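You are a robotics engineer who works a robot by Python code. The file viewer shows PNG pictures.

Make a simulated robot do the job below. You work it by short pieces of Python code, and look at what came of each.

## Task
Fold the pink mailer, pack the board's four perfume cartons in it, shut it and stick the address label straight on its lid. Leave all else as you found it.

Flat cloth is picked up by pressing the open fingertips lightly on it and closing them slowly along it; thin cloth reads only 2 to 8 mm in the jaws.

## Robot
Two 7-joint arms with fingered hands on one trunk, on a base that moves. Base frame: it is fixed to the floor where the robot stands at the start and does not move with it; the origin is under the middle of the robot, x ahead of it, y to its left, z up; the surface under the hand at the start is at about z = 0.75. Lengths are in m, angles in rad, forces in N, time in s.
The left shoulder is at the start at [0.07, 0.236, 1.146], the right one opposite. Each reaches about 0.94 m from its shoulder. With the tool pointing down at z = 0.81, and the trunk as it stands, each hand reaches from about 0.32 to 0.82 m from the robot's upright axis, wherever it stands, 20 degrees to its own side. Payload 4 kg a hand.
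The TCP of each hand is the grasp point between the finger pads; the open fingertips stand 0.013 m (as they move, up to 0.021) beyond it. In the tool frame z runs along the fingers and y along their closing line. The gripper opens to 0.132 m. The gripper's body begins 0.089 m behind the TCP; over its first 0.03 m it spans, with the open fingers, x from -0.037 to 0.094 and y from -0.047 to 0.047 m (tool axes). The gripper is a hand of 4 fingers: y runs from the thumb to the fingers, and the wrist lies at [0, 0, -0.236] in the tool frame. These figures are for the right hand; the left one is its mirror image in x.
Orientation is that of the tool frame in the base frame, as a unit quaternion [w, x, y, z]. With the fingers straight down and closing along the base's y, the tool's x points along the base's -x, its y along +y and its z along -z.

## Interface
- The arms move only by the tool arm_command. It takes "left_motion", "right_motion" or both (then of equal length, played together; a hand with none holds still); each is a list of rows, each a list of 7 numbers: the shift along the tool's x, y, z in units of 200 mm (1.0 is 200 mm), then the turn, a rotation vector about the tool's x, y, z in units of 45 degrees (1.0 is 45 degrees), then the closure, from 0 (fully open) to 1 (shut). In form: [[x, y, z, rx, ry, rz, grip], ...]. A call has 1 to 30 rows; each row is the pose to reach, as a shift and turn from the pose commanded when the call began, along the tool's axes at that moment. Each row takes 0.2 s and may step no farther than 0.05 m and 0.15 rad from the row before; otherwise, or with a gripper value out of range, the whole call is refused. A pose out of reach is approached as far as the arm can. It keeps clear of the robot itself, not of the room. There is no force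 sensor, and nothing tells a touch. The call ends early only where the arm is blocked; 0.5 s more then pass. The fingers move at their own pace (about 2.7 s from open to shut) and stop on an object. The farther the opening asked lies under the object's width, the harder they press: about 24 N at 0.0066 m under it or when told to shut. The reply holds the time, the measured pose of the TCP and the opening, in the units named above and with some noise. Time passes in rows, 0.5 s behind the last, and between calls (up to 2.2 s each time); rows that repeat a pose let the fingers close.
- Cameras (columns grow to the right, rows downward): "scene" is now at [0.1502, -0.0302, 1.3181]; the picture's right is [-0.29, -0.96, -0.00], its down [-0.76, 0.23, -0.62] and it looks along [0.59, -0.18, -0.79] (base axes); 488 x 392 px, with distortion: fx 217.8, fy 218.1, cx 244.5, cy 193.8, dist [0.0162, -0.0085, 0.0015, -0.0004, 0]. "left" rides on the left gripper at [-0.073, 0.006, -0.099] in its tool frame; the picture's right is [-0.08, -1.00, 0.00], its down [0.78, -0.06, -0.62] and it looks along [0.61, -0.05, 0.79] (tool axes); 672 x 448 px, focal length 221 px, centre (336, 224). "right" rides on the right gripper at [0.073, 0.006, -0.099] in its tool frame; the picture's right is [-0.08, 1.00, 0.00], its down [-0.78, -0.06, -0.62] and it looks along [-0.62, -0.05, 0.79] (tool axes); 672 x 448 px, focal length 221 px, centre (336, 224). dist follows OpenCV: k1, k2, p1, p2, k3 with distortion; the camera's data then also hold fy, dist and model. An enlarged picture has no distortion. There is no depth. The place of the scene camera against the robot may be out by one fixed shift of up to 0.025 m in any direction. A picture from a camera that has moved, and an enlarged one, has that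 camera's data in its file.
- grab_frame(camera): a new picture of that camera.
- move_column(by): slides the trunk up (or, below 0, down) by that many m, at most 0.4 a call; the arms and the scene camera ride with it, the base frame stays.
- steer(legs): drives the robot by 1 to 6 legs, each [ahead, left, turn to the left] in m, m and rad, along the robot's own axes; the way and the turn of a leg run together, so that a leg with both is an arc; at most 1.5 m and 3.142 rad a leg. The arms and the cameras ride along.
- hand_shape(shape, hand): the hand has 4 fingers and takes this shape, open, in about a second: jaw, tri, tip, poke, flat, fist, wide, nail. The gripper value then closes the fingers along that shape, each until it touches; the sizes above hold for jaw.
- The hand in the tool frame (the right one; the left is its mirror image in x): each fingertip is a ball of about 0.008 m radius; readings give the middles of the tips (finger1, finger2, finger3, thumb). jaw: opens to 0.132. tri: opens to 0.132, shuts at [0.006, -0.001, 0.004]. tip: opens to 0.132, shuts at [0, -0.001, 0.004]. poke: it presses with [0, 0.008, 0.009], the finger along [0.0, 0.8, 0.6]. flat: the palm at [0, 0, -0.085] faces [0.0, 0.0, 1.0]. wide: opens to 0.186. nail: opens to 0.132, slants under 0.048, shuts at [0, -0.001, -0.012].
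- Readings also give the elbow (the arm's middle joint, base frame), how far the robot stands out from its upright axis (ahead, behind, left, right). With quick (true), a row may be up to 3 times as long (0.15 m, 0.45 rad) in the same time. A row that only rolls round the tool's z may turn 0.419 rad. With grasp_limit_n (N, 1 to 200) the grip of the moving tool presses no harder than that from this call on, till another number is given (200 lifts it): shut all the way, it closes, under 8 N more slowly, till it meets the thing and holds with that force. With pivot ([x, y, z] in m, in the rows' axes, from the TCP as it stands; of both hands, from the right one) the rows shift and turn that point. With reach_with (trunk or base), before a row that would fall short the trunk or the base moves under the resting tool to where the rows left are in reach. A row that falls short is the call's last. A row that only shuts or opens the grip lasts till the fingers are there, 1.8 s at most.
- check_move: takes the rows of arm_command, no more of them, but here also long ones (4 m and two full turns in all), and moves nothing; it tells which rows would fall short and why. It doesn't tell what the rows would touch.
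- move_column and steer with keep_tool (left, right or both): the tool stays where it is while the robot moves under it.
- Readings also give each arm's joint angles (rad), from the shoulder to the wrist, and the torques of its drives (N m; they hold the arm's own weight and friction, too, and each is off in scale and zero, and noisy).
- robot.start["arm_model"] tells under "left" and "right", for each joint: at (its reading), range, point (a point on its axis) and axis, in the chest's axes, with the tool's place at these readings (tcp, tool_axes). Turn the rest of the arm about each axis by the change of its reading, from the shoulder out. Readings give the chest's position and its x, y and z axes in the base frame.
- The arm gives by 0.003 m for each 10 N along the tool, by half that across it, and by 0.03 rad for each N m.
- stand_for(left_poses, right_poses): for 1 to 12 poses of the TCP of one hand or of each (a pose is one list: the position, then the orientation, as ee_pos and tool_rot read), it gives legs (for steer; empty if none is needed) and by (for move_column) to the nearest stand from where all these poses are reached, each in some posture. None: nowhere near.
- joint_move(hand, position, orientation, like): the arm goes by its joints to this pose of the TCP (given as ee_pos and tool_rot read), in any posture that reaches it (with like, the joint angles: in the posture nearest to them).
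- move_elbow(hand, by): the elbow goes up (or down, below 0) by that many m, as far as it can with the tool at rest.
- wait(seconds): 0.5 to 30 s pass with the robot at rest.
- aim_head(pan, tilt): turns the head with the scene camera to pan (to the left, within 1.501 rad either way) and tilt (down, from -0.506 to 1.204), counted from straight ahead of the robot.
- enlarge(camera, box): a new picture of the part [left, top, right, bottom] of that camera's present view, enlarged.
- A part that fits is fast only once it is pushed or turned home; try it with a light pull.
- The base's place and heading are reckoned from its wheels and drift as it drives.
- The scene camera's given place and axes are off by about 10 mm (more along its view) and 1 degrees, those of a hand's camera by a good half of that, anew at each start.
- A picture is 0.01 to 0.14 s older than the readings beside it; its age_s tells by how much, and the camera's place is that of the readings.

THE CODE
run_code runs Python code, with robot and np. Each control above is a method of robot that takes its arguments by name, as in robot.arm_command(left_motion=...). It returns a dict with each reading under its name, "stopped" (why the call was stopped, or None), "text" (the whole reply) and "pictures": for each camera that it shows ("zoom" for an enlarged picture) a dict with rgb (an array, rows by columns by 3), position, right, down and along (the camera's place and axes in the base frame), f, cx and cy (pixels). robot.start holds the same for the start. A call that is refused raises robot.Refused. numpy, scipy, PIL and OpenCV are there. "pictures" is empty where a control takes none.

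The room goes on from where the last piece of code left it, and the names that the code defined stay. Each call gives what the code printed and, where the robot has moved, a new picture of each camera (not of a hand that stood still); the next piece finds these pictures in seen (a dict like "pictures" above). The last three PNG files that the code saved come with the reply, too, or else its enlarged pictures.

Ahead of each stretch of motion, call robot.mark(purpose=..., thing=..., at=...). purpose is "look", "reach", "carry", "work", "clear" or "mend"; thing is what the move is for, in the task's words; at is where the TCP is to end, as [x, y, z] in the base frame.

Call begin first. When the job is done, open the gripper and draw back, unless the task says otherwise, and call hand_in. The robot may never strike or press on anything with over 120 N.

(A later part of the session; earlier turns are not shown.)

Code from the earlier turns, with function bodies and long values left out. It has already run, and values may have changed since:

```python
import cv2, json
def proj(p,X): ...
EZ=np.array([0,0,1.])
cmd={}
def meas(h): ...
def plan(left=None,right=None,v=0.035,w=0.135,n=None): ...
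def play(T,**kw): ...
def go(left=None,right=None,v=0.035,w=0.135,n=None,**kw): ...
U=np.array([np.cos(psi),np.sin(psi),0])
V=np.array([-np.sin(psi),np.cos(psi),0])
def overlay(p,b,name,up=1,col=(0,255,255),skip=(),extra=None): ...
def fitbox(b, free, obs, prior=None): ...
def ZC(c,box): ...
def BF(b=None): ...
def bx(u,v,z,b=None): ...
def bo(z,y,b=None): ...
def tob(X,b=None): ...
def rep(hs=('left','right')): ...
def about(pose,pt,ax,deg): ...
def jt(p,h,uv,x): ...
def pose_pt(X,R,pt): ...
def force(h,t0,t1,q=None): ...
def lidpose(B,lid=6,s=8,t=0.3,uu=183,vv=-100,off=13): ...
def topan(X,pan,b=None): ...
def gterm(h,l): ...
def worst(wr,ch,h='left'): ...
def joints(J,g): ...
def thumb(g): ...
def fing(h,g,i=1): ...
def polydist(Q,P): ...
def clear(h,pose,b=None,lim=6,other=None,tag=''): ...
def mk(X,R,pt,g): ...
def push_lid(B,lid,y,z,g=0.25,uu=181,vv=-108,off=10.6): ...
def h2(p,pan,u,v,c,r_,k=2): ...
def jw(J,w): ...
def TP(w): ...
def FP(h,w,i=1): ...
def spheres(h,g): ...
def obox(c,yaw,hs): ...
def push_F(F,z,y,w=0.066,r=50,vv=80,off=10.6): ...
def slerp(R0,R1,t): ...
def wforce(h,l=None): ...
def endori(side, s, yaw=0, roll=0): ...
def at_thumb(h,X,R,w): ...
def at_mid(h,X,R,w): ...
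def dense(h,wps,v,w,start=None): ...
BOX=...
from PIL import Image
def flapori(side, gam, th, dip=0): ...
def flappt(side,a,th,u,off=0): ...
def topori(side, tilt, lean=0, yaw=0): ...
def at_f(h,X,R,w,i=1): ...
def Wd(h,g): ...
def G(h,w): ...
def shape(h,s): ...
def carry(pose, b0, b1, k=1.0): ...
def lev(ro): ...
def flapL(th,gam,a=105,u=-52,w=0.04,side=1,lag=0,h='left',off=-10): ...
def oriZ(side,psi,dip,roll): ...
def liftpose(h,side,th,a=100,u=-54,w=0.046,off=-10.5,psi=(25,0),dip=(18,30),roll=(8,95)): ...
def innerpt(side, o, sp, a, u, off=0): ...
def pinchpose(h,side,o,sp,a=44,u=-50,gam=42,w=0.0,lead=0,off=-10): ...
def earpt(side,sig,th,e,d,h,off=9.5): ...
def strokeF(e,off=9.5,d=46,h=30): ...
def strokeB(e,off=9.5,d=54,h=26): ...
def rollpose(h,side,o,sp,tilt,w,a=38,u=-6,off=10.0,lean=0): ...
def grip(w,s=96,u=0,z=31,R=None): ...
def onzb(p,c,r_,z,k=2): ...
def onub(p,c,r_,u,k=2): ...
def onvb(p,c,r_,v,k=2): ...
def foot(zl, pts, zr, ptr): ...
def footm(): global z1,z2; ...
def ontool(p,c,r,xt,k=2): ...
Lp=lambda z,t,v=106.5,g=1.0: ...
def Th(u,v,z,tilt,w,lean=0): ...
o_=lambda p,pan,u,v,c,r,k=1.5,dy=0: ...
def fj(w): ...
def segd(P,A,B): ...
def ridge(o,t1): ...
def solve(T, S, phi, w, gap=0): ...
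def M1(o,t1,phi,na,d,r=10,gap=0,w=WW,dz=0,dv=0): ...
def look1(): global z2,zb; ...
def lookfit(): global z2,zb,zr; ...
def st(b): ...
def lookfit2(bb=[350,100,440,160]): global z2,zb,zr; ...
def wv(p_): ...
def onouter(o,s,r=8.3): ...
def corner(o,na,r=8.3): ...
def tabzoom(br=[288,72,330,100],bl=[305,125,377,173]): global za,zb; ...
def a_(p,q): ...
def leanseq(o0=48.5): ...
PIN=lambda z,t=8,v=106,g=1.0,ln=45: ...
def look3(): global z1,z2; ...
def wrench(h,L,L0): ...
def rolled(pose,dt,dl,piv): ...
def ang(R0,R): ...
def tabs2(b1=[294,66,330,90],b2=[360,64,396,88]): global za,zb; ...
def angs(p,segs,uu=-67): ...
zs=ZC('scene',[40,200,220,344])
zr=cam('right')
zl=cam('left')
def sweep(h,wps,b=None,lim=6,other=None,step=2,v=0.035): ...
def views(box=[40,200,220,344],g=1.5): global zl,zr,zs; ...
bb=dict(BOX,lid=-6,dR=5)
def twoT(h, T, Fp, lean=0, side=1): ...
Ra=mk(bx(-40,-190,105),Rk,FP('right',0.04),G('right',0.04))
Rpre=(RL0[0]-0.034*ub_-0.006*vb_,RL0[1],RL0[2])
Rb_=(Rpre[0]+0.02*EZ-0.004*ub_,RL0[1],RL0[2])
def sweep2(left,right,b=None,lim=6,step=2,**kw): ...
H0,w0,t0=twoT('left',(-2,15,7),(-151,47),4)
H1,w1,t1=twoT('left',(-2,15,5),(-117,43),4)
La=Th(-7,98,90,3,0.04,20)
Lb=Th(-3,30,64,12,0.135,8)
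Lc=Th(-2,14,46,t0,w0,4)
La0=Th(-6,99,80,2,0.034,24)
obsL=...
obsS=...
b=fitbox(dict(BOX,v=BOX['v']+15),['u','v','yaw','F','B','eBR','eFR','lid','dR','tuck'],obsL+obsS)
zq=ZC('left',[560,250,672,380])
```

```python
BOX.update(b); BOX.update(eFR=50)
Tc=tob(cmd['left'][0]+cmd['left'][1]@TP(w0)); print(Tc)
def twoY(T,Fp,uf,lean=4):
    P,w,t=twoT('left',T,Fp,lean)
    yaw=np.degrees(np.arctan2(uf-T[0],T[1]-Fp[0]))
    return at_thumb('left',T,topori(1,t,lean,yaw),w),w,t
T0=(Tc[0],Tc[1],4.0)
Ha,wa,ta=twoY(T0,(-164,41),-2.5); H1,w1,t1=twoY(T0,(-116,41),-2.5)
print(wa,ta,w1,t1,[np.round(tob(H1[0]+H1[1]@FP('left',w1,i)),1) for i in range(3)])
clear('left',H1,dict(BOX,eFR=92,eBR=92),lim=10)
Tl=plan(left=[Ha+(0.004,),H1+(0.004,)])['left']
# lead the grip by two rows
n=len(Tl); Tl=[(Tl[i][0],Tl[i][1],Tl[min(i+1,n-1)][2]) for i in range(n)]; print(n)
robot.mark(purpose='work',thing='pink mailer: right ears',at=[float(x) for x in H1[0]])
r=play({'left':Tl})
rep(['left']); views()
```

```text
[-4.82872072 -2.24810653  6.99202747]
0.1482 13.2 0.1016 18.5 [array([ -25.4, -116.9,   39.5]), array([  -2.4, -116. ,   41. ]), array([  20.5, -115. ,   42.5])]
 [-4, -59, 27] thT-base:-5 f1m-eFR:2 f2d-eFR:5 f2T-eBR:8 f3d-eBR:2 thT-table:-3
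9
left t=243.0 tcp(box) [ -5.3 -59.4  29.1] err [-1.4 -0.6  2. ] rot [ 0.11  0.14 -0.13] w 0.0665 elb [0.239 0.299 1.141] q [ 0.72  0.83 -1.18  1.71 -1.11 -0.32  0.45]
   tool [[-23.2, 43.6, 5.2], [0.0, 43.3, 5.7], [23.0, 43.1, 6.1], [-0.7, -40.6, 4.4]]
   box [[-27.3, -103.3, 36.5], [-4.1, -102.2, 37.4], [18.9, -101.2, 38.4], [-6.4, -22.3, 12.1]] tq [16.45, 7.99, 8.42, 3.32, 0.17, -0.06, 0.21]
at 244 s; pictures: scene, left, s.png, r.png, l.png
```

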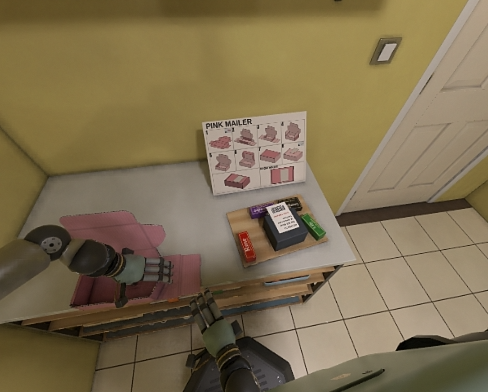

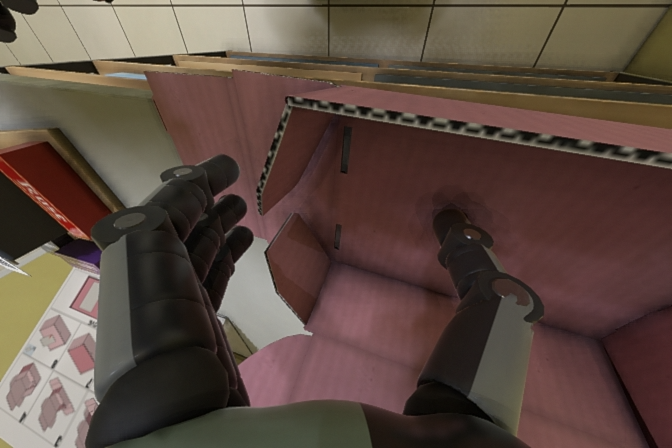

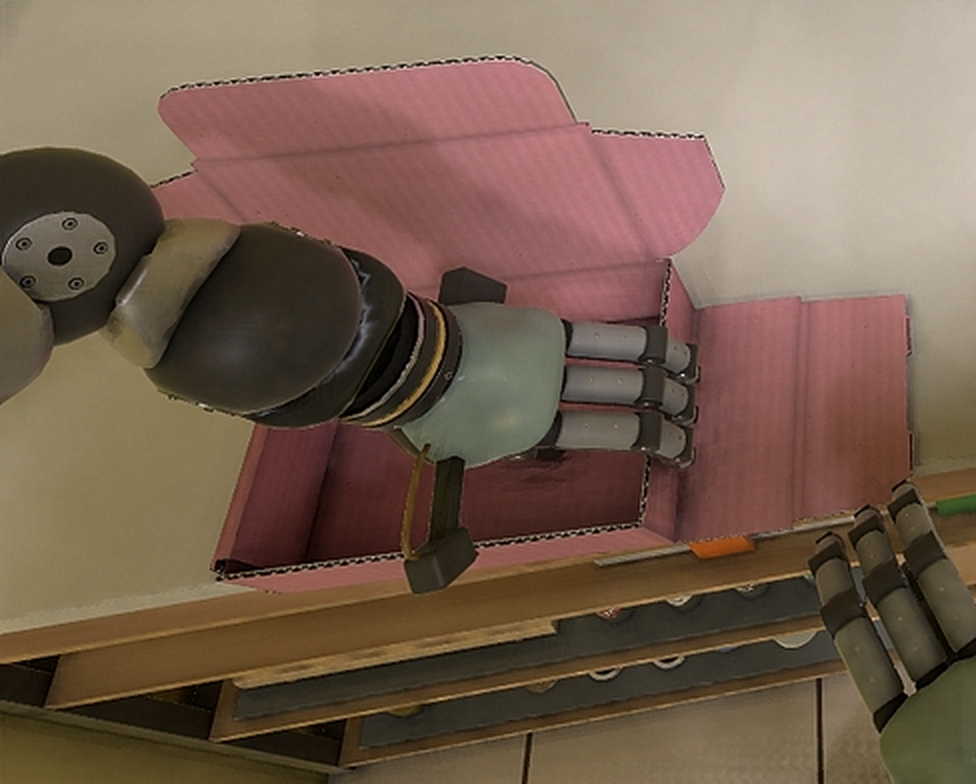

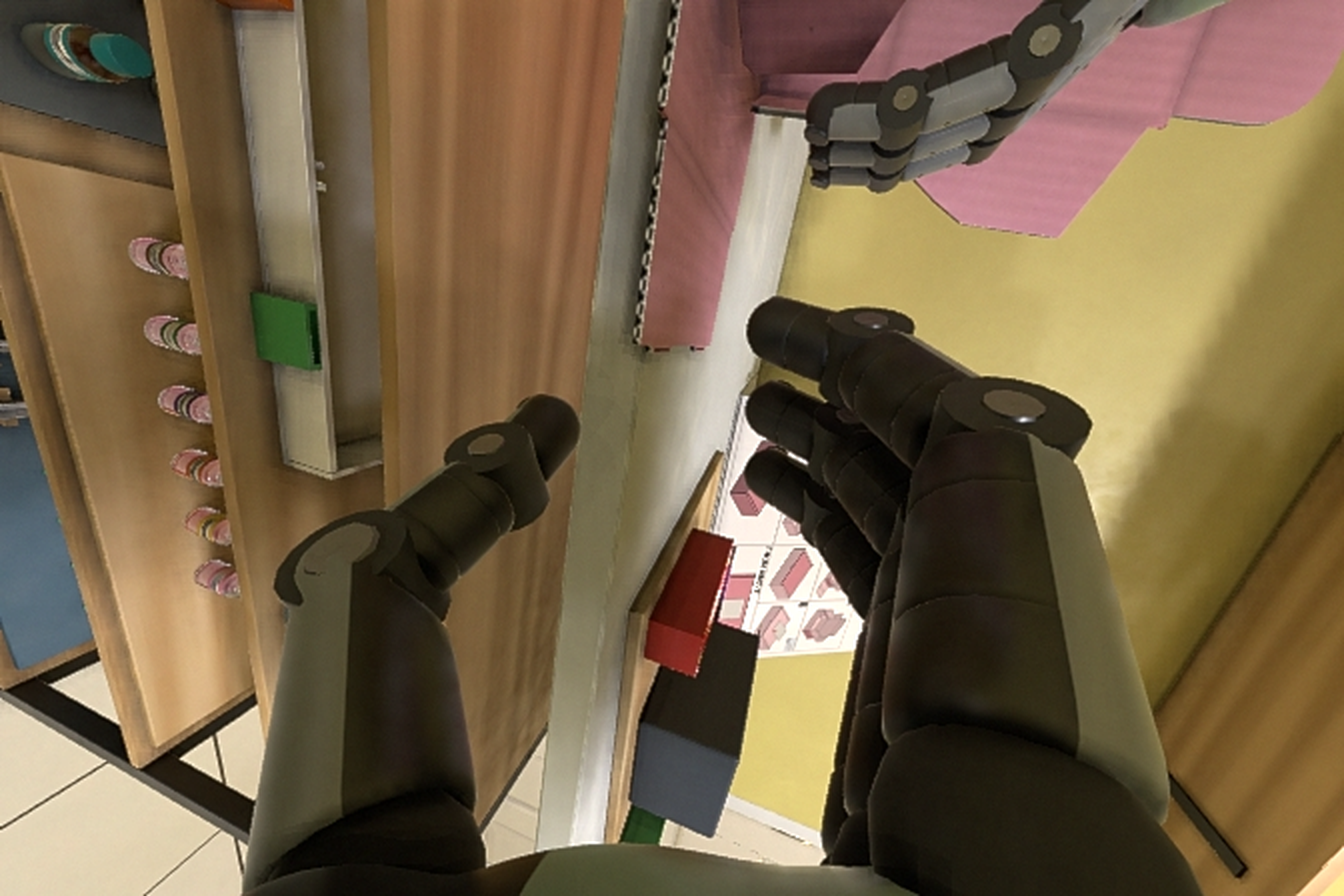

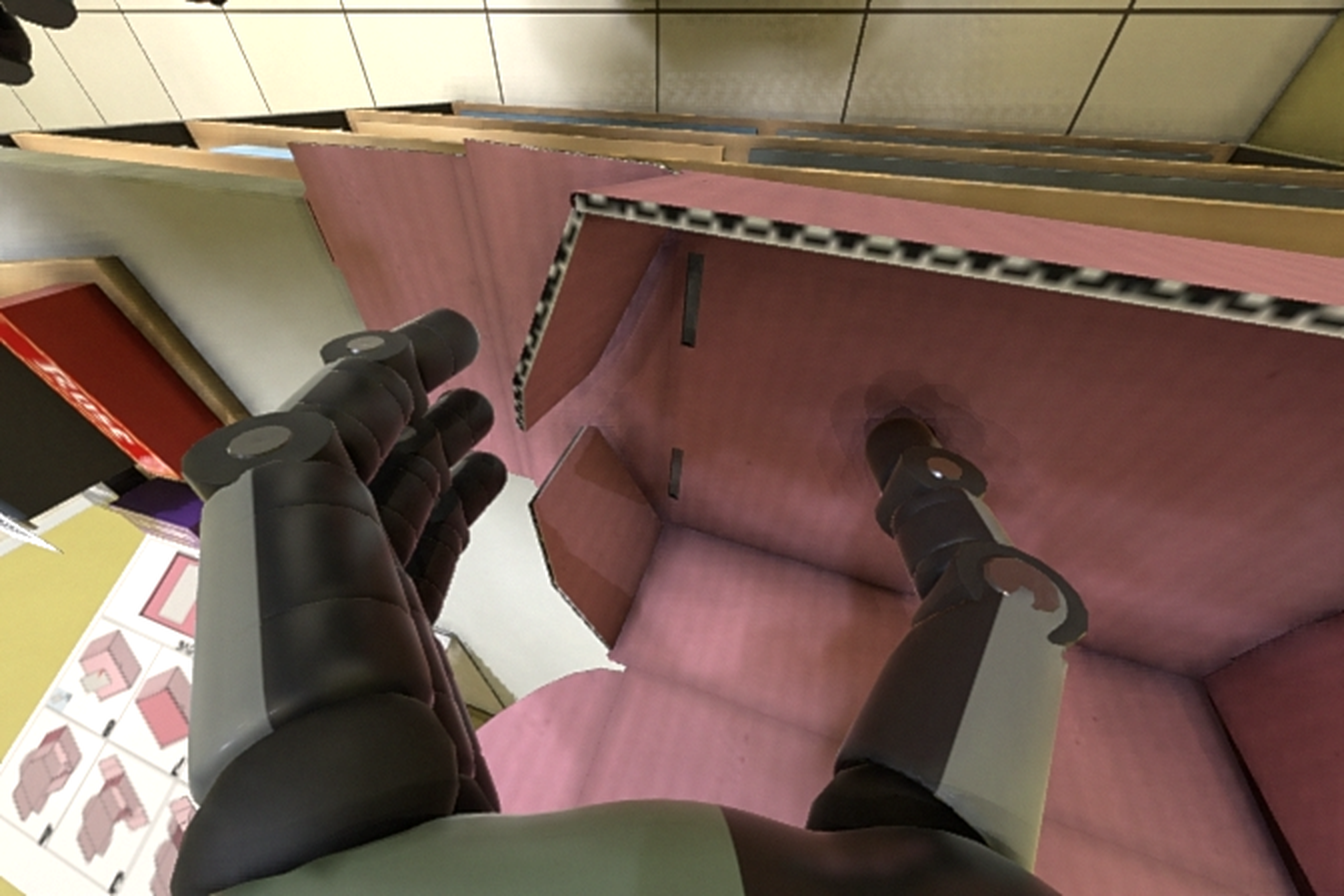

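```python
print(r['text'])
r0=robot.grab_frame(camera='left'); print({k:v for k,v in r0.items() if k not in('pictures','text')}); print(r0['text'])
views()
```

```text
time: 243.0
left_ee_pos: [0.4329, 0.0018, 0.7817]
left_tool_rot: [0.162, 0.984, -0.075, 0.02]
left_grip_width: 0.0665
left_shape: wide
left_fingertips: [[-0.0232, 0.0436, 0.0052], [0.0, 0.0433, 0.0057], [0.023, 0.0431, 0.0061], [-0.0007, -0.0406, 0.0044]]
left_joint angles: [0.717, 0.826, -1.175, 1.71, -1.114, -0.321, 0.449]
left_joint torques: [16.45, 7.99, 8.42, 3.32, 0.17, -0.06, 0.21]
left_elbow: [0.2392, 0.2994, 1.1409]
right_ee_pos: [0.3213, -0.1456, 0.7766]
right_tool_rot: [0.389, 0.452, 0.674, 0.436]
right_grip_width: 0.0453
right_shape: wide
right_fingertips: [[0.0227, 0.0306, 0.0054], [0.0002, 0.0307, 0.0065], [-0.0225, 0.0299, 0.0045], [-0.0001, -0.0318, 0.0039]]
right_joint angles: [-0.251, 0.283, -1.299, 1.592, 1.049, -0.019, 0.056]
right_joint torques: [-1.45, -3.2, -1.41, 7.05, 0.32, 0.97, 0.04]
right_elbow: [-0.0197, -0.4741, 0.9921]
left joints allow a turn about the tool's z of: [3.665, -2.618]
trunk travel left (down, up): [-0.804, 0.136]
robot x, y, heading: [-0.0098, -0.1666, 0.003]
stands out: [0.513, 0.288, 0.553, 0.375]
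chest position: [-0.0094, -0.1685, 1.3245]
chest axes: [[1.0, 0.001, -0.0014], [-0.001, 1.0, -0.0008], [0.0014, 0.0008, 1.0]]
head pan, tilt: [-0.29, 0.904]
{'stopped': None, 'taken': ''}
taken
at 244 s; pictures: s.png, r.png, l.png
```

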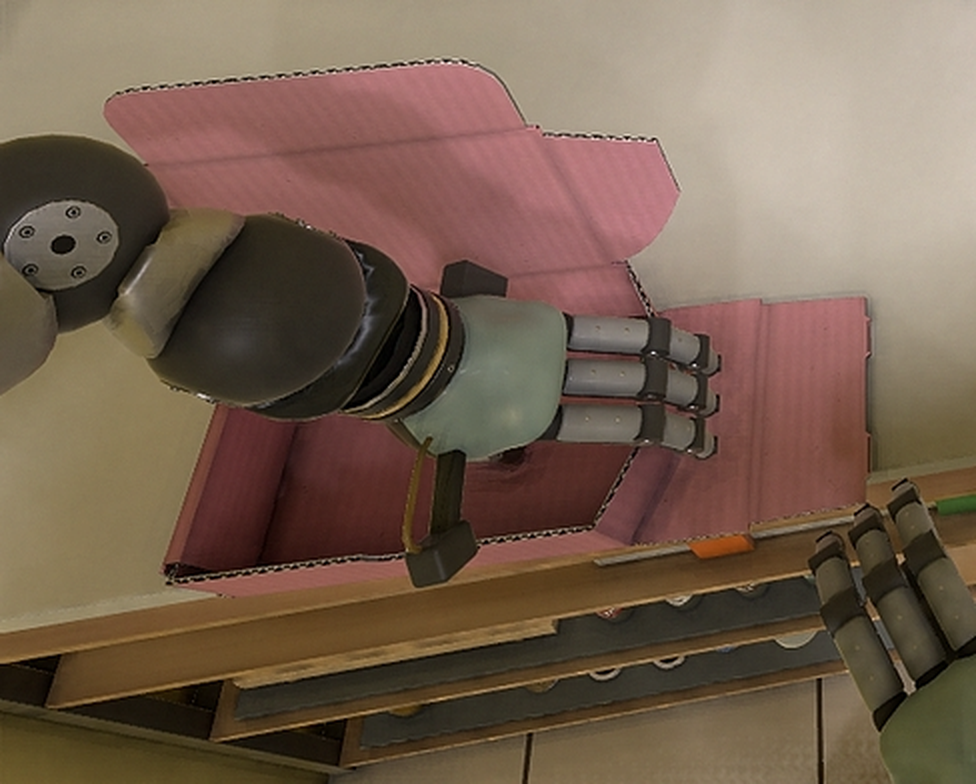

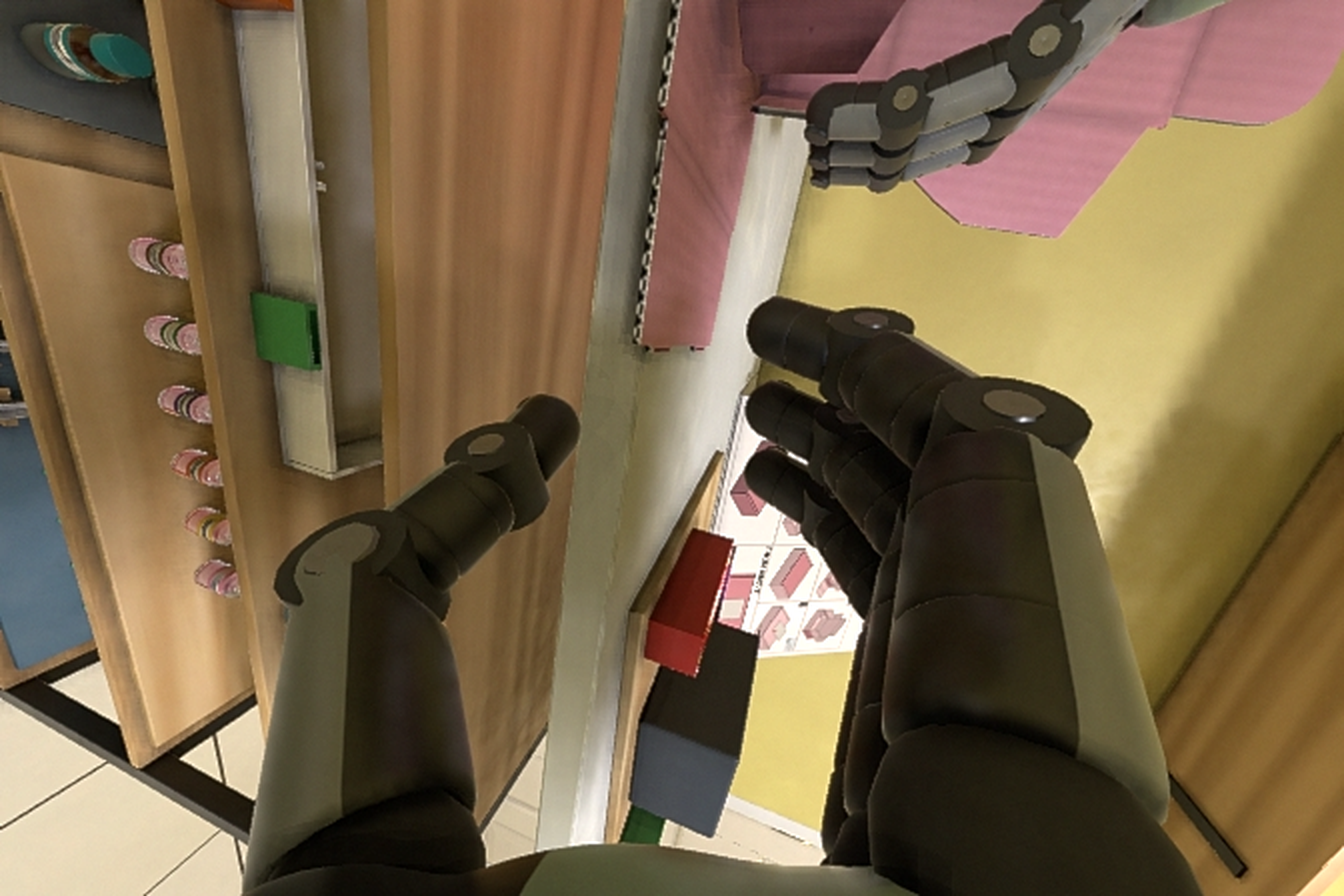

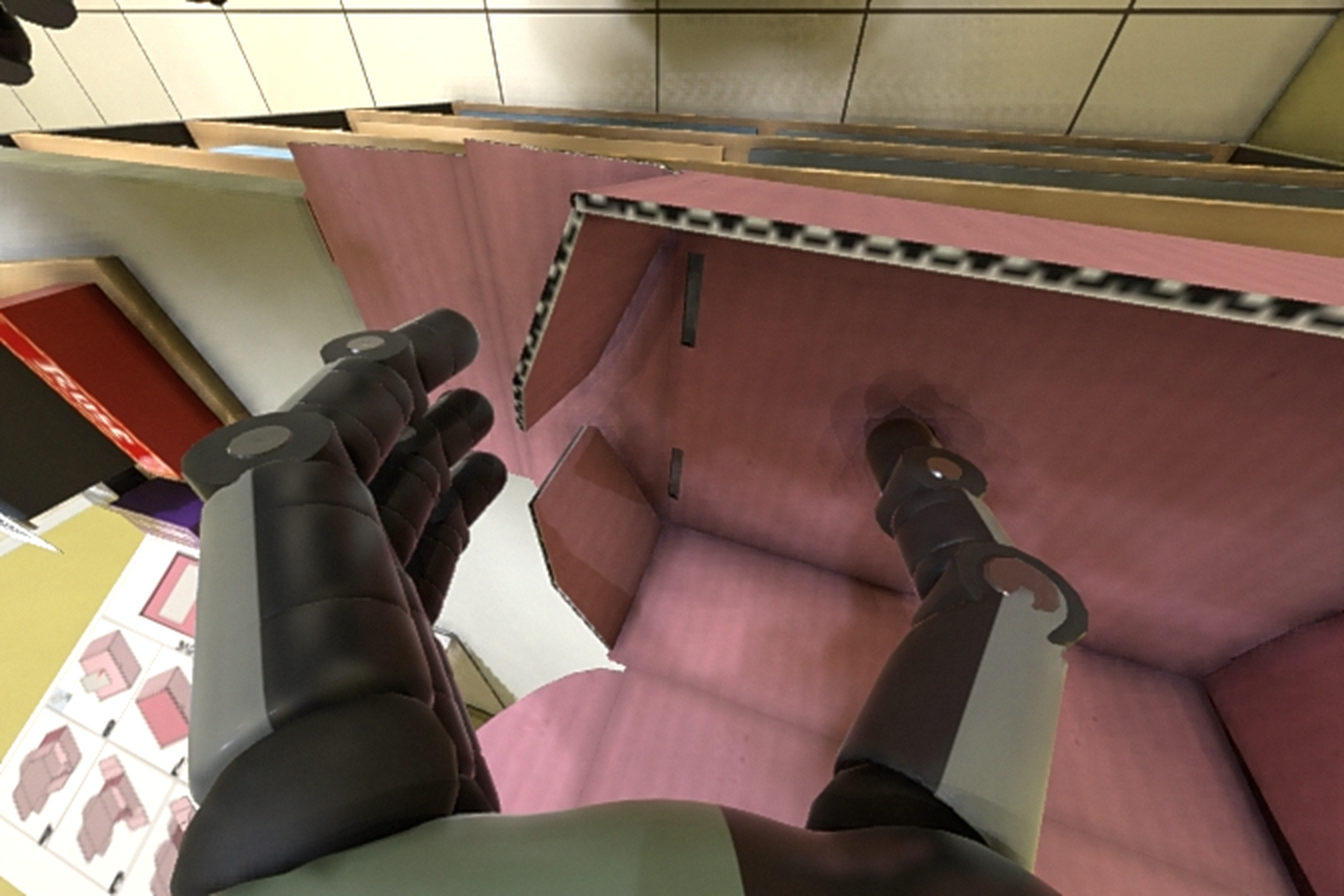

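```python
obsL=[o_(zl,'base',-51,-99.7,703,254,2),o_(zl,'base',-22,-99.7,695,347,2),o_(zl,'base',22,-99.7,683,449,2),o_(zl,'base',51,-99.7,678,499,2),o_(zl,'oR',-70.5,-172.2,464,140,2),o_(zl,'iR',-63.3,-239.2,290,143,2),o_(zl,'F',-132,-105.3,573,200,2),o_(zl,'B',131.5,-105.3,612,659,2),o_(zl,'eBR',114,-170,532,506,2),o_(zl,'eBR',127.6,-145,552,584,2),o_(zl,'eFR',-114,-170,521,428,2),o_(zl,'eFR',-127.6,-145,519,385,2)]
obsS=[o_(zs,'lid',266,-97.5,540,127,2),o_(zs,'dR',240,-151.5,657,140,2),o_(zs,'dR',189,-151.5,680,192,2),o_(zs,'F',-132,105.3,168,578,2),o_(zs,'F',-132,-105.3,596,530,2),o_(zs,'iR',63.3,-239.2,864,297,2),o_(zs,'oR',70.5,-172.2,762,299,2)]
b=fitbox(dict(BOX,v=BOX['v']+35,eFR=62,eBR=62),['u','v','yaw','F','B','eBR','eFR','lid','dR'],obsL+obsS)
im=overlay(zl,b,None,2)
for w in (0.08,0.09,0.1016):
    P,R=meas('left')
    for X in (P+R@TP(w),P+R@FP('left',w,0)): cv2.drawMarker(im,tuple((proj(zl,X)[0]*2).astype(int)),(255,255,0),cv2.MARKER_CROSS,9,1)
Image.fromarray(im).save('l.png')
```

```text
{'u': -147.8, 'v': -2.7, 'yaw': -2.2, 'F': 83.6, 'B': 84.3, 'eBR': 61.4, 'eFR': 64.6, 'lid': -1.3, 'dR': -5.4} res [0.6 0.3 0.3 0.2 0.3 0.4 0.6 2.8 1.  2.  1.1 0.8 0.7 1.  1.3 2.3 2.  1.2
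 0.6]
at 244 s; pictures: l.png
```

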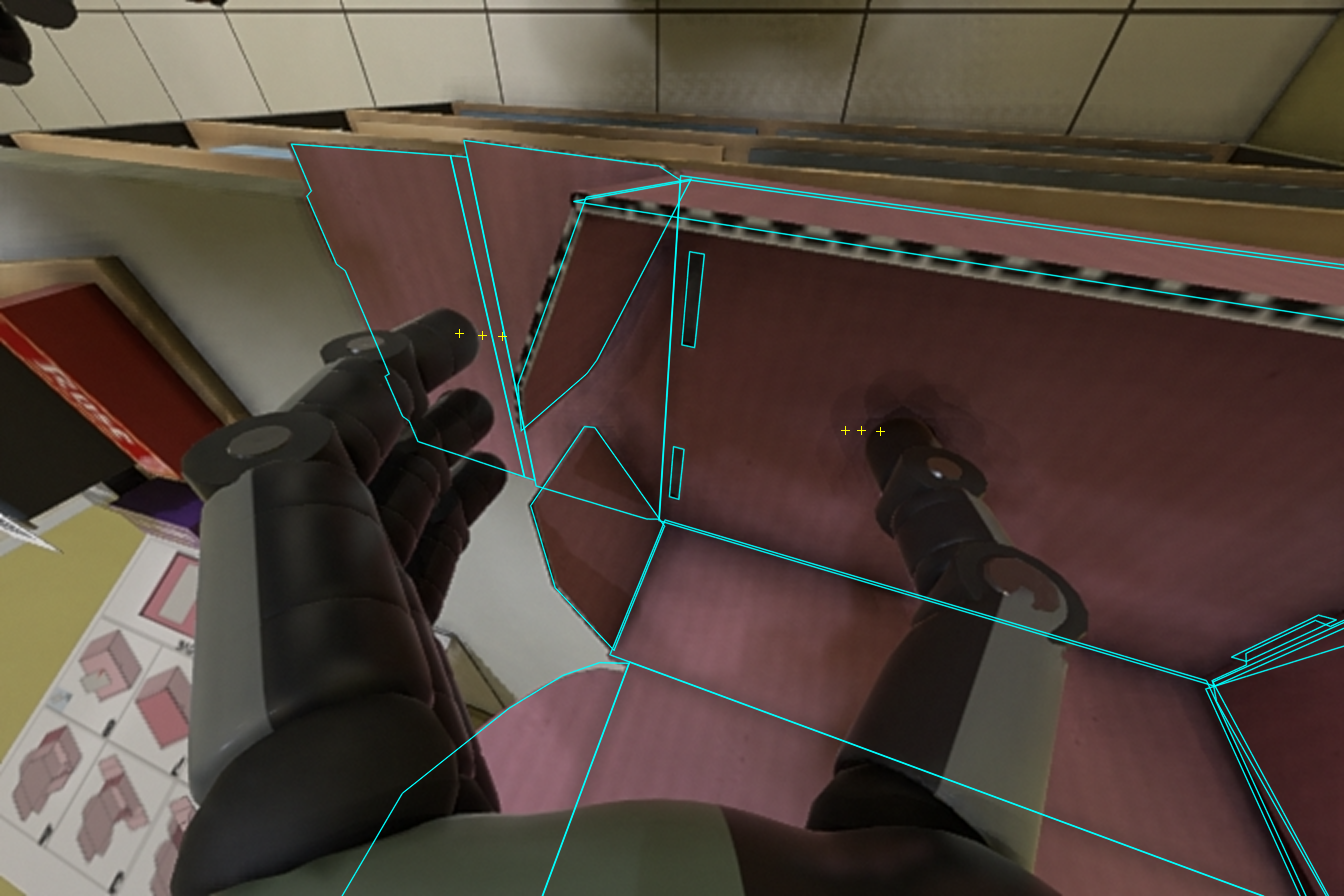

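```python
BOX.update(b)
c0=tuple(cmd['left']); d=-0.008*U-0.032*V
p=(c0[0]+d-0.001*EZ,c0[1],c0[2])
robot.mark(purpose='mend',thing='pink mailer',at=[float(x) for x in p[0]])
r=go(left=[p],v=0.01)
BOX['u']-=8; BOX['v']-=32
rep(['left']); views(); overlay(zl,BOX,'l.png',2); overlay(zr,BOX,'r.png',2)
```

```text
left t=245.3 tcp(box) [ -9.9 -90.4  32.7] err [0.5 3.8 6.6] rot [ 1.75 -0.26 -0.12] w 0.1021 elb [0.246 0.29  1.128] q [ 0.72  0.77 -1.19  1.75 -1.15 -0.4   0.53]
   tool [[-23.2, 58.2, 4.9], [0.5, 58.8, 5.2], [22.2, 58.1, 4.6], [-0.3, -59.1, 3.7]]
   box [[-33.3, -147.7, 43.2], [-9.7, -148.2, 44.7], [11.9, -147.2, 46.6], [-9.2, -34.9, 12.1]] tq [10.75, 3.79, 5.79, 4.16, 0.85, 1.44, 0.26]
at 246 s; pictures: scene, left, s.png, l.png, r.png
```

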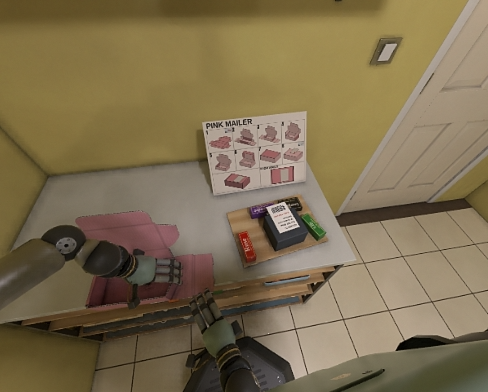

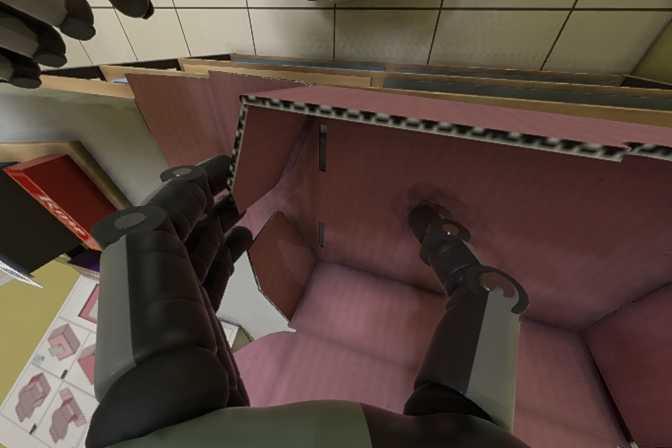

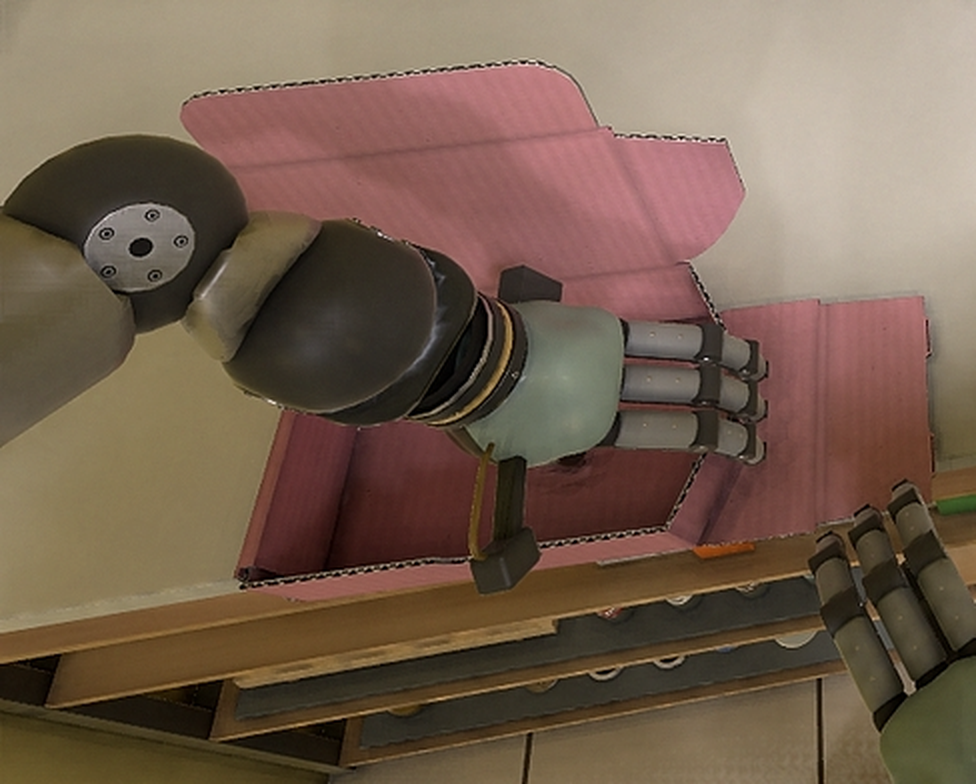

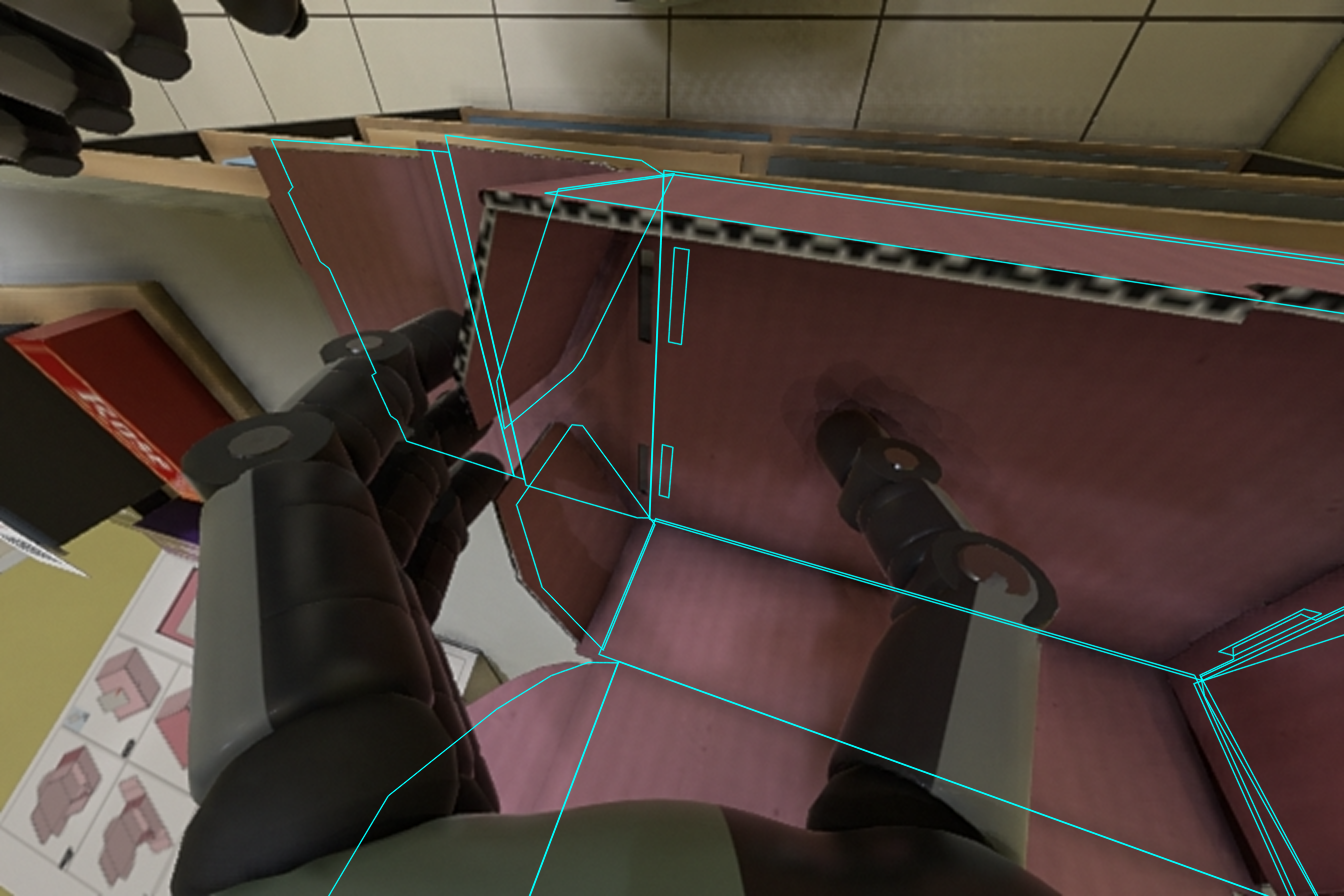

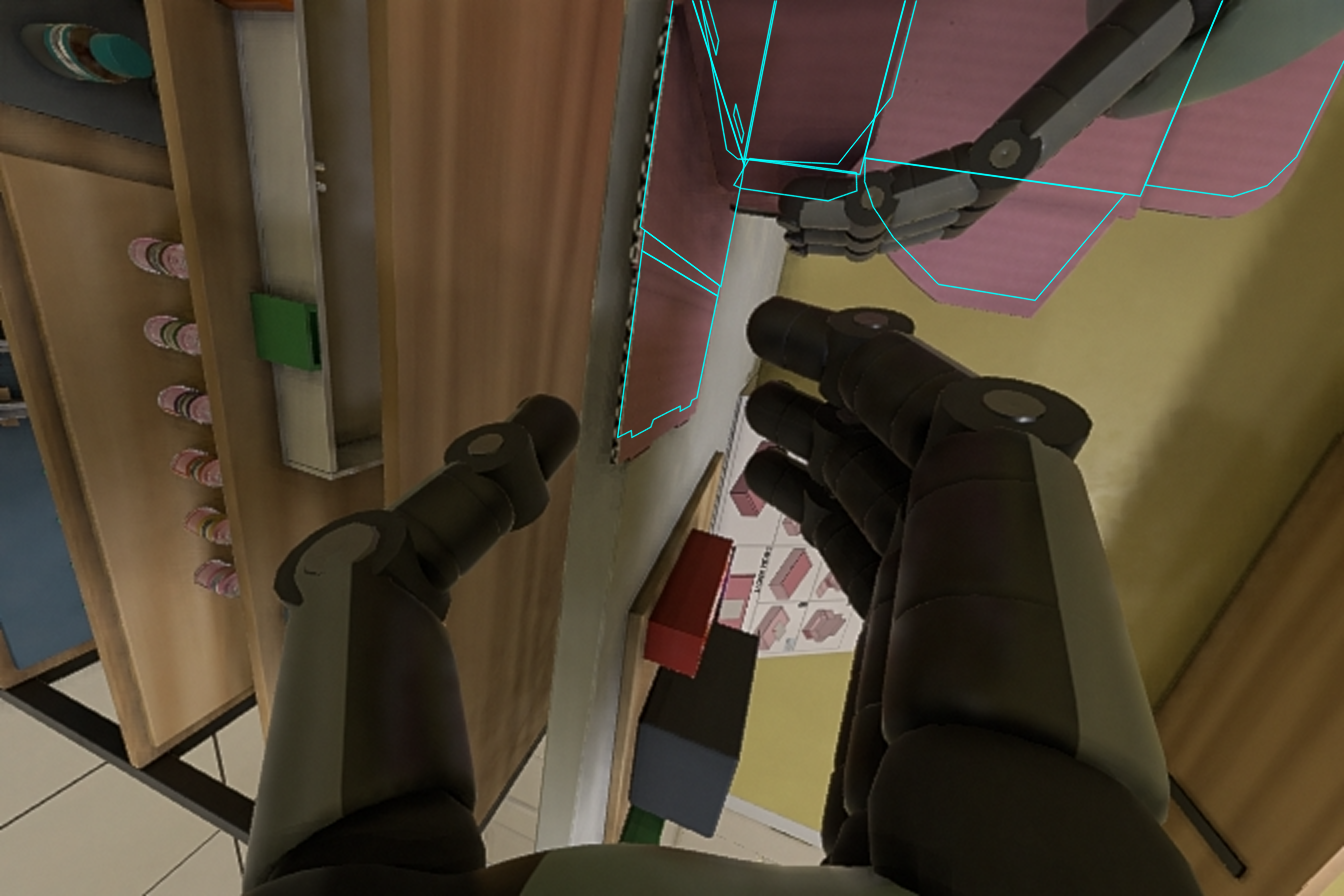

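```python
views()
obsL=[o_(zl,'base',-51,-99.7,653,250,2),o_(zl,'base',-22,-99.7,651,343,2),o_(zl,'base',22,-99.7,647,445,2),o_(zl,'base',51,-99.7,646,494,2),o_(zl,'oR',-70.5,-172.2,417,142,2),o_(zl,'iR',-63.3,-239.2,249,147,2),o_(zl,'F',-132,-105.3,481,195,2),o_(zl,'B',131.5,-105.3,578,651,2),o_(zl,'eBR',114,-170,496,502,2),o_(zl,'eBR',127.6,-145,517,579,2),o_(zl,'eFR',-114,-170,470,425,2),o_(zl,'eFR',-127.6,-145,456,380,2)]
obsS=[o_(zs,'lid',266,-97.5,611,127,2),o_(zs,'F',-132,105.3,240,584,2),o_(zs,'F',-132,-105.3,669,528,2),o_(zs,'iR',63.3,-239.2,923,296,2),o_(zs,'oR',70.5,-172.2,820,299,2)]
b=fitbox(dict(BOX),['u','v','yaw','F','B','eBR','eFR','lid'],obsL+obsS)
im=overlay(zl,b,None,2)
P,R=meas('left')
for w in (0.06,0.08,0.1016):
    for X in (P+R@TP(w),P+R@FP('left',w,0)): cv2.drawMarker(im,tuple((proj(zl,X)[0]*2).astype(int)),(255,255,0),cv2.MARKER_CROSS,9,1)
Image.fromarray(im).save('l.png'); overlay(zr,b,'r.png',2)
print(np.round(tob(np.array(zl['position']),b),1), np.round(tob(P+R@np.array([-0.073,0.006,-0.099]),b),1))
```

```text
{'u': -155.5, 'v': -44.2, 'yaw': -1.6, 'F': 83.4, 'B': 84.3, 'eBR': 62.7, 'eFR': 64.3, 'lid': -1.1} res [0.6 0.5 1.4 1.3 0.4 1.5 1.2 1.5 1.1 1.9 1.  1.4 3.8 6.1 3.4 4.1 3.5]
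[-92.  -57.4 123.7] [-90.9 -57.8 123.9]
at 246 s; pictures: s.png, l.png, r.png
```

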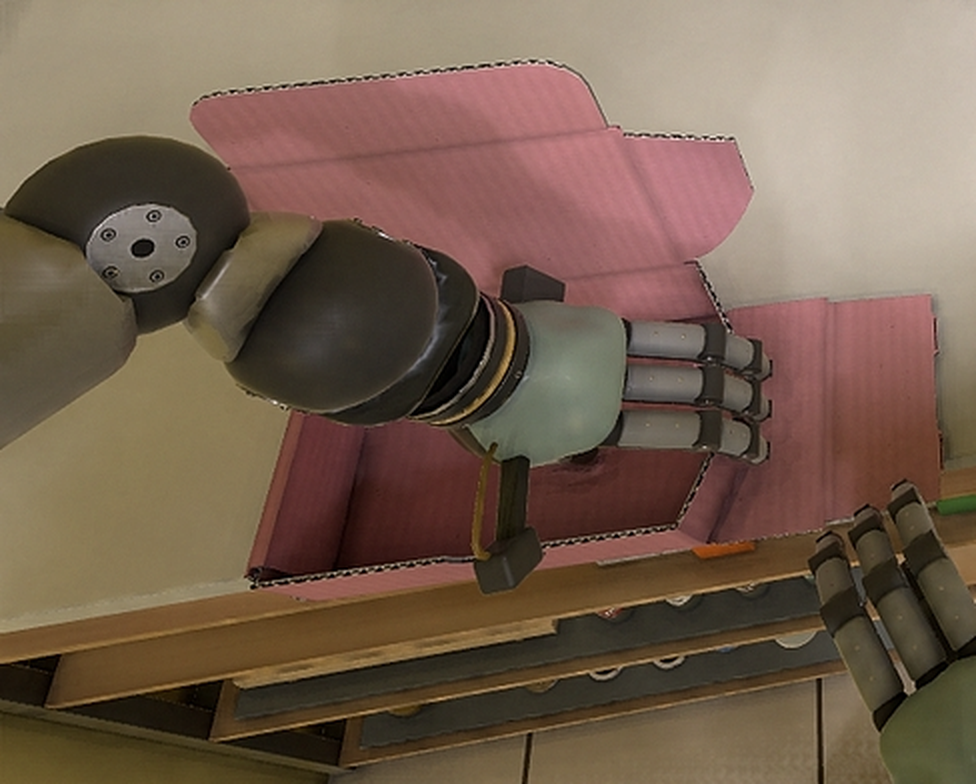

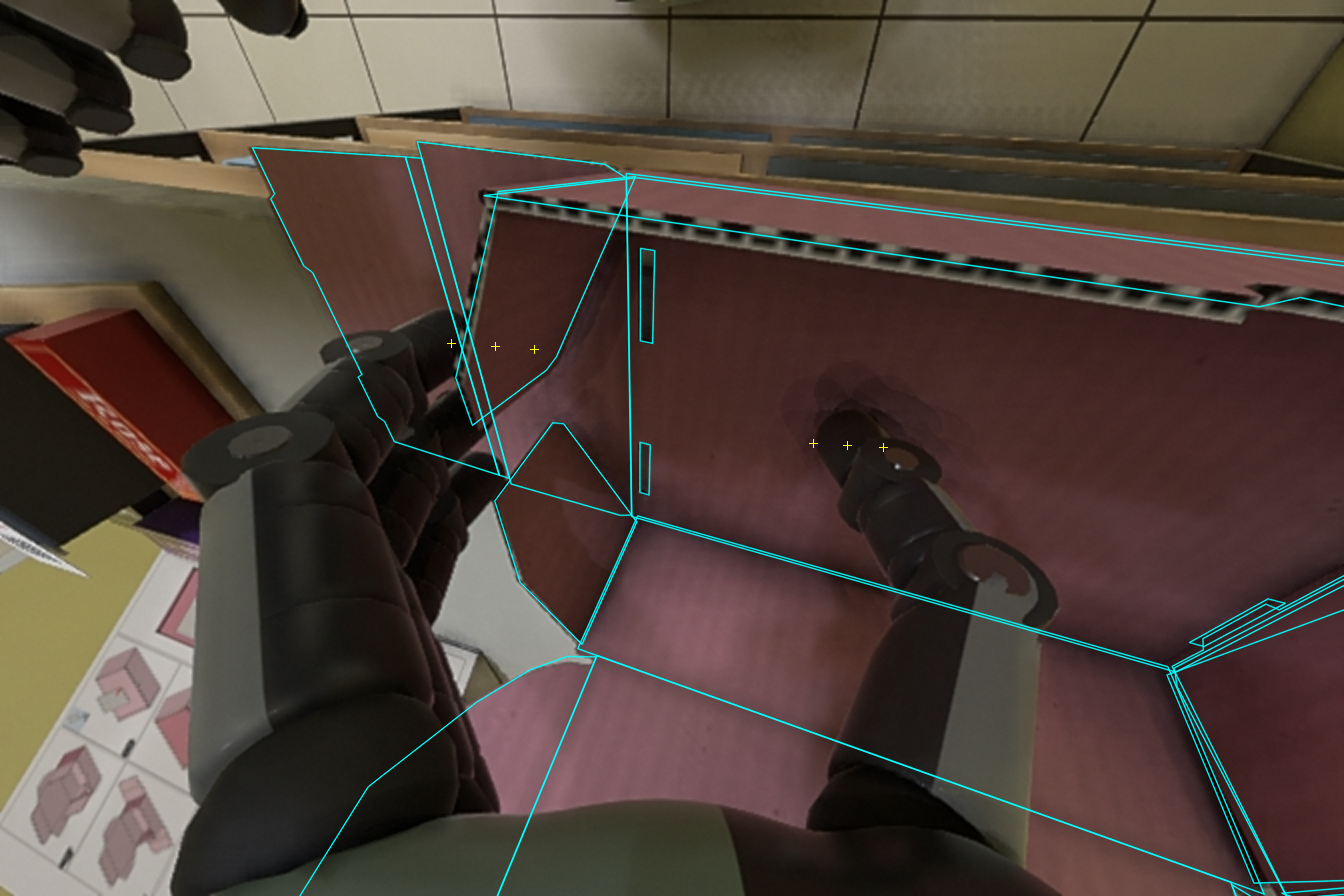

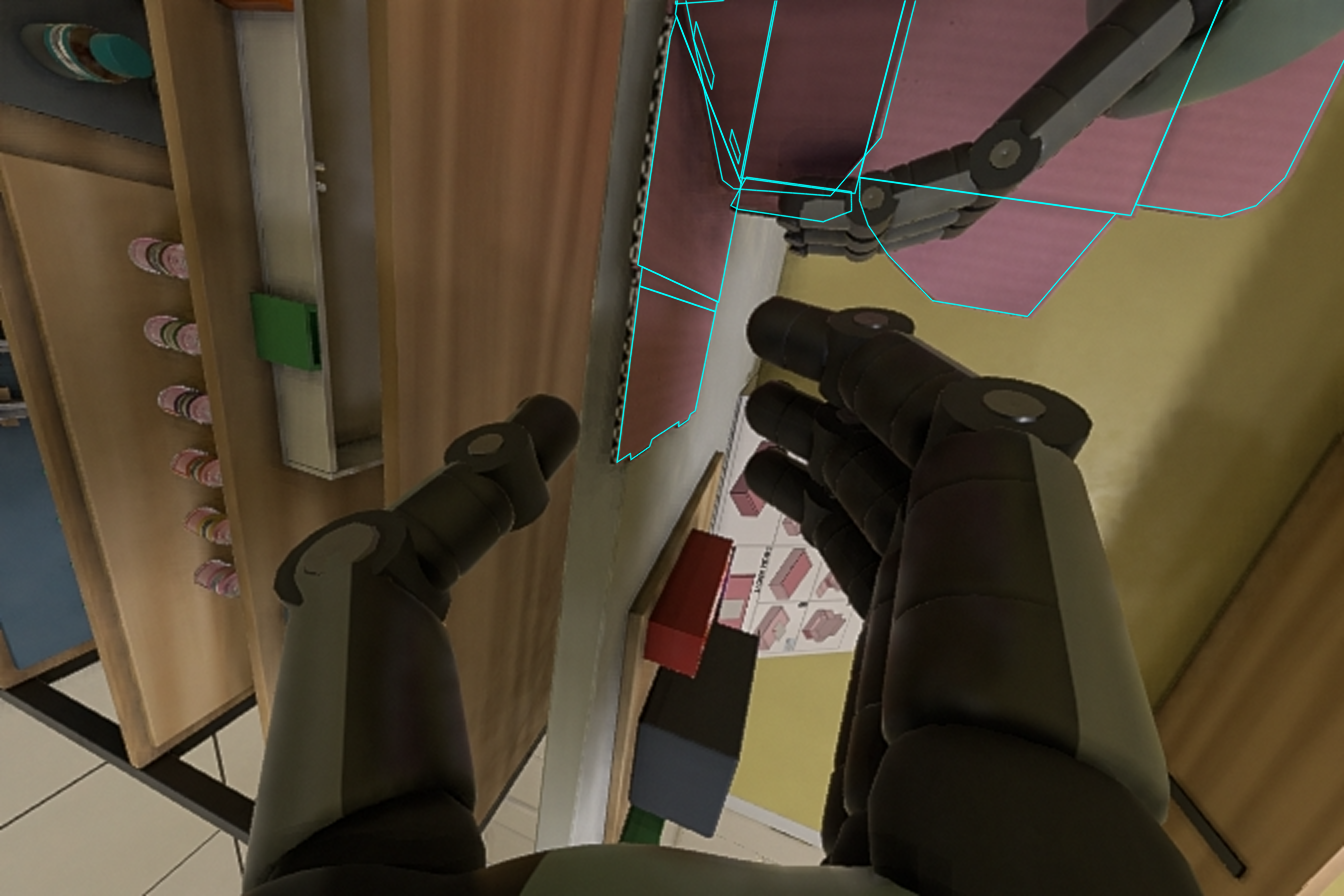

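```python
BOX.update(b); BOX['dR']=-5
wR=0.046
for rl in (0,-6,-10,-14,6,12):
    Rp=oriZ(-1,25,28,rl); P=mk(bx(-26,-226,5),Rp,FP('right',wR,2),G('right',wR))
    print(rl,[np.round(tob(P[0]+P[1]@FP('right',wR,i)),1) for i in range(3)],np.round(tob(P[0]+P[1]@TP(wR)),1))
```

```text
0 [array([ -45.4, -184.3,    5. ]), array([ -35.7, -205.2,    5. ]), array([ -26., -226.,    5.])] [ -63.8 -218.2  -51. ]
-6 [array([ -43.3, -183.6,    9.2]), array([ -34.6, -204.8,    7.1]), array([ -26., -226.,    5.])] [ -65.4 -211.7  -48.6]
-10 [array([ -41.7, -183.4,   12.1]), array([ -33.9, -204.7,    8.5]), array([ -26., -226.,    5.])] [ -66.2 -207.5  -46.7]
-14 [array([ -40.1, -183.3,   14.8]), array([ -33.1, -204.7,    9.9]), array([ -26., -226.,    5.])] [ -66.8 -203.3  -44.4]
6 [array([ -47.4, -185.5,    0.8]), array([ -36.7, -205.7,    2.9]), array([ -26., -226.,    5.])] [ -61.7 -224.8  -52.9]
12 [array([ -49.1, -187.1,   -3.4]), array([ -37.5, -206.6,    0.8]), array([ -26., -226.,    5.])] [ -59.4 -231.4  -54. ]
at 246 s; pictures: none, as the robot has not moved
```

```python
Rp=oriZ(-1,25,28,-5)
RP=lambda z,u=-25: mk(bx(u,-226,z),Rp,FP('right',wR,2),G('right',wR))
clear('right',RP(5),lim=14,other=cmd['left'])
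robot.mark(purpose='work',thing='pink mailer: right side flap (hold down)',at=[float(x) for x in RP(5)[0]])
r=go(right=[RP(30,-36),RP(14),RP(5)+(0.006,)],v=0.02)
rep(['right'])
wL=0.1016
def HK(fv,tz,fu=-2.5):
    P=at_thumb('left',(0,0,tz),topori(1,17,4,0),wL); f=tob(P[0]+P[1]@FP('left',wL))
    return at_thumb('left',(fu-f[0],fv-f[1],tz),topori(1,17,4,0),wL)
print([np.round(tob(cmd['left'][0]+cmd['left'][1]@x),1) for x in (TP(wL),FP('left',wL))],[np.round(tob(HK(-116,8)[0]+HK(-116,8)[1]@x),1) for x in (TP(wL),FP('left',wL))])
c0=tuple(cmd['left'])
up=(c0[0]+0.013*EZ,c0[1],c0[2])
robot.mark(purpose='work',thing='pink mailer: right ears',at=[float(x) for x in HK(-116,8)[0]])
r=go(left=[up,HK(-116,15.5),HK(-116,7.5)+(0.005,)],v=0.009,grasp_limit_n=3)
rep(); views()
```

```text
[-52, -210, -18] f1T-oR:6 f1T-sR:2 f1T-iR:1 f2T-iR:-1 f3T-iR:-3 f1T-table:3 f2T-table:1 f3T-table:-1
right t=248.2 tcp(box) [ -50.8 -210.9  -16.3] err [ 1.3 -0.5  1.8] rot [-0.28  0.4  -0.02] w 0.0456 elb [ 0.009 -0.475  0.987] q [-0.19  0.28 -1.18  1.59  0.83 -0.23  0.3 ]
   tool [[22.7, 30.6, 5.4], [0.2, 30.7, 6.5], [-23.4, 31.8, 5.7], [-0.1, -31.8, 3.9]]
   box [[-40.9, -184.2, 9.6], [-31.3, -204.5, 7.5], [-22.4, -226.4, 7.1], [-62.5, -213.4, -46.0]] tq [1.42, -2.56, -0.11, 6.8, 0.34, 0.62, 0.04]
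[array([-10.4, -28.2,   3. ]), array([ -12.6, -141.9,   40. ])] [array([-2.6, -1.3,  8. ]), array([  -2.5, -116. ,   42. ])]
left t=250.3 tcp(box) [ -3.2 -57.5  31.8] err [-0.3  0.8  2.7] rot [ 0.09 -0.04 -0.23] w 0.1022 elb [0.237 0.298 1.136] q [ 0.72  0.81 -1.17  1.73 -1.14 -0.37  0.5 ]
   tool [[-23.2, 58.2, 4.9], [0.5, 58.8, 5.2], [23.4, 58.9, 4.4], [-0.7, -60.7, 4.0]]
   box [[-26.2, -115.0, 42.5], [-2.6, -115.3, 44.0], [20.2, -114.8, 46.3], [-3.4, -0.6, 10.3]] tq [15.64, 6.97, 8.23, 3.07, 0.93, -0.31, 0.5]
right t=250.3 tcp(box) [ -50.3 -210.3  -16.5] err [1.8 0.  1.6] rot [-0.38  0.34 -0.01] w 0.0456 elb [ 0.002 -0.477  0.99 ] q [-0.19  0.28 -1.18  1.59  0.83 -0.23  0.3 ]
   tool [[22.7, 30.6, 5.4], [0.2, 30.7, 6.5], [-23.2, 30.4, 4.8], [-0.1, -31.8, 3.9]]
   box [[-40.5, -183.6, 9.4], [-30.9, -203.9, 7.3], [-23.5, -226.1, 6.2], [-62.0, -212.9, -46.2]] tq [0.61, -2.47, -0.78, 7.07, 0.34, 0.46, -0.01]
at 250 s; pictures: scene, right, left, s.png, r.png, l.png
```

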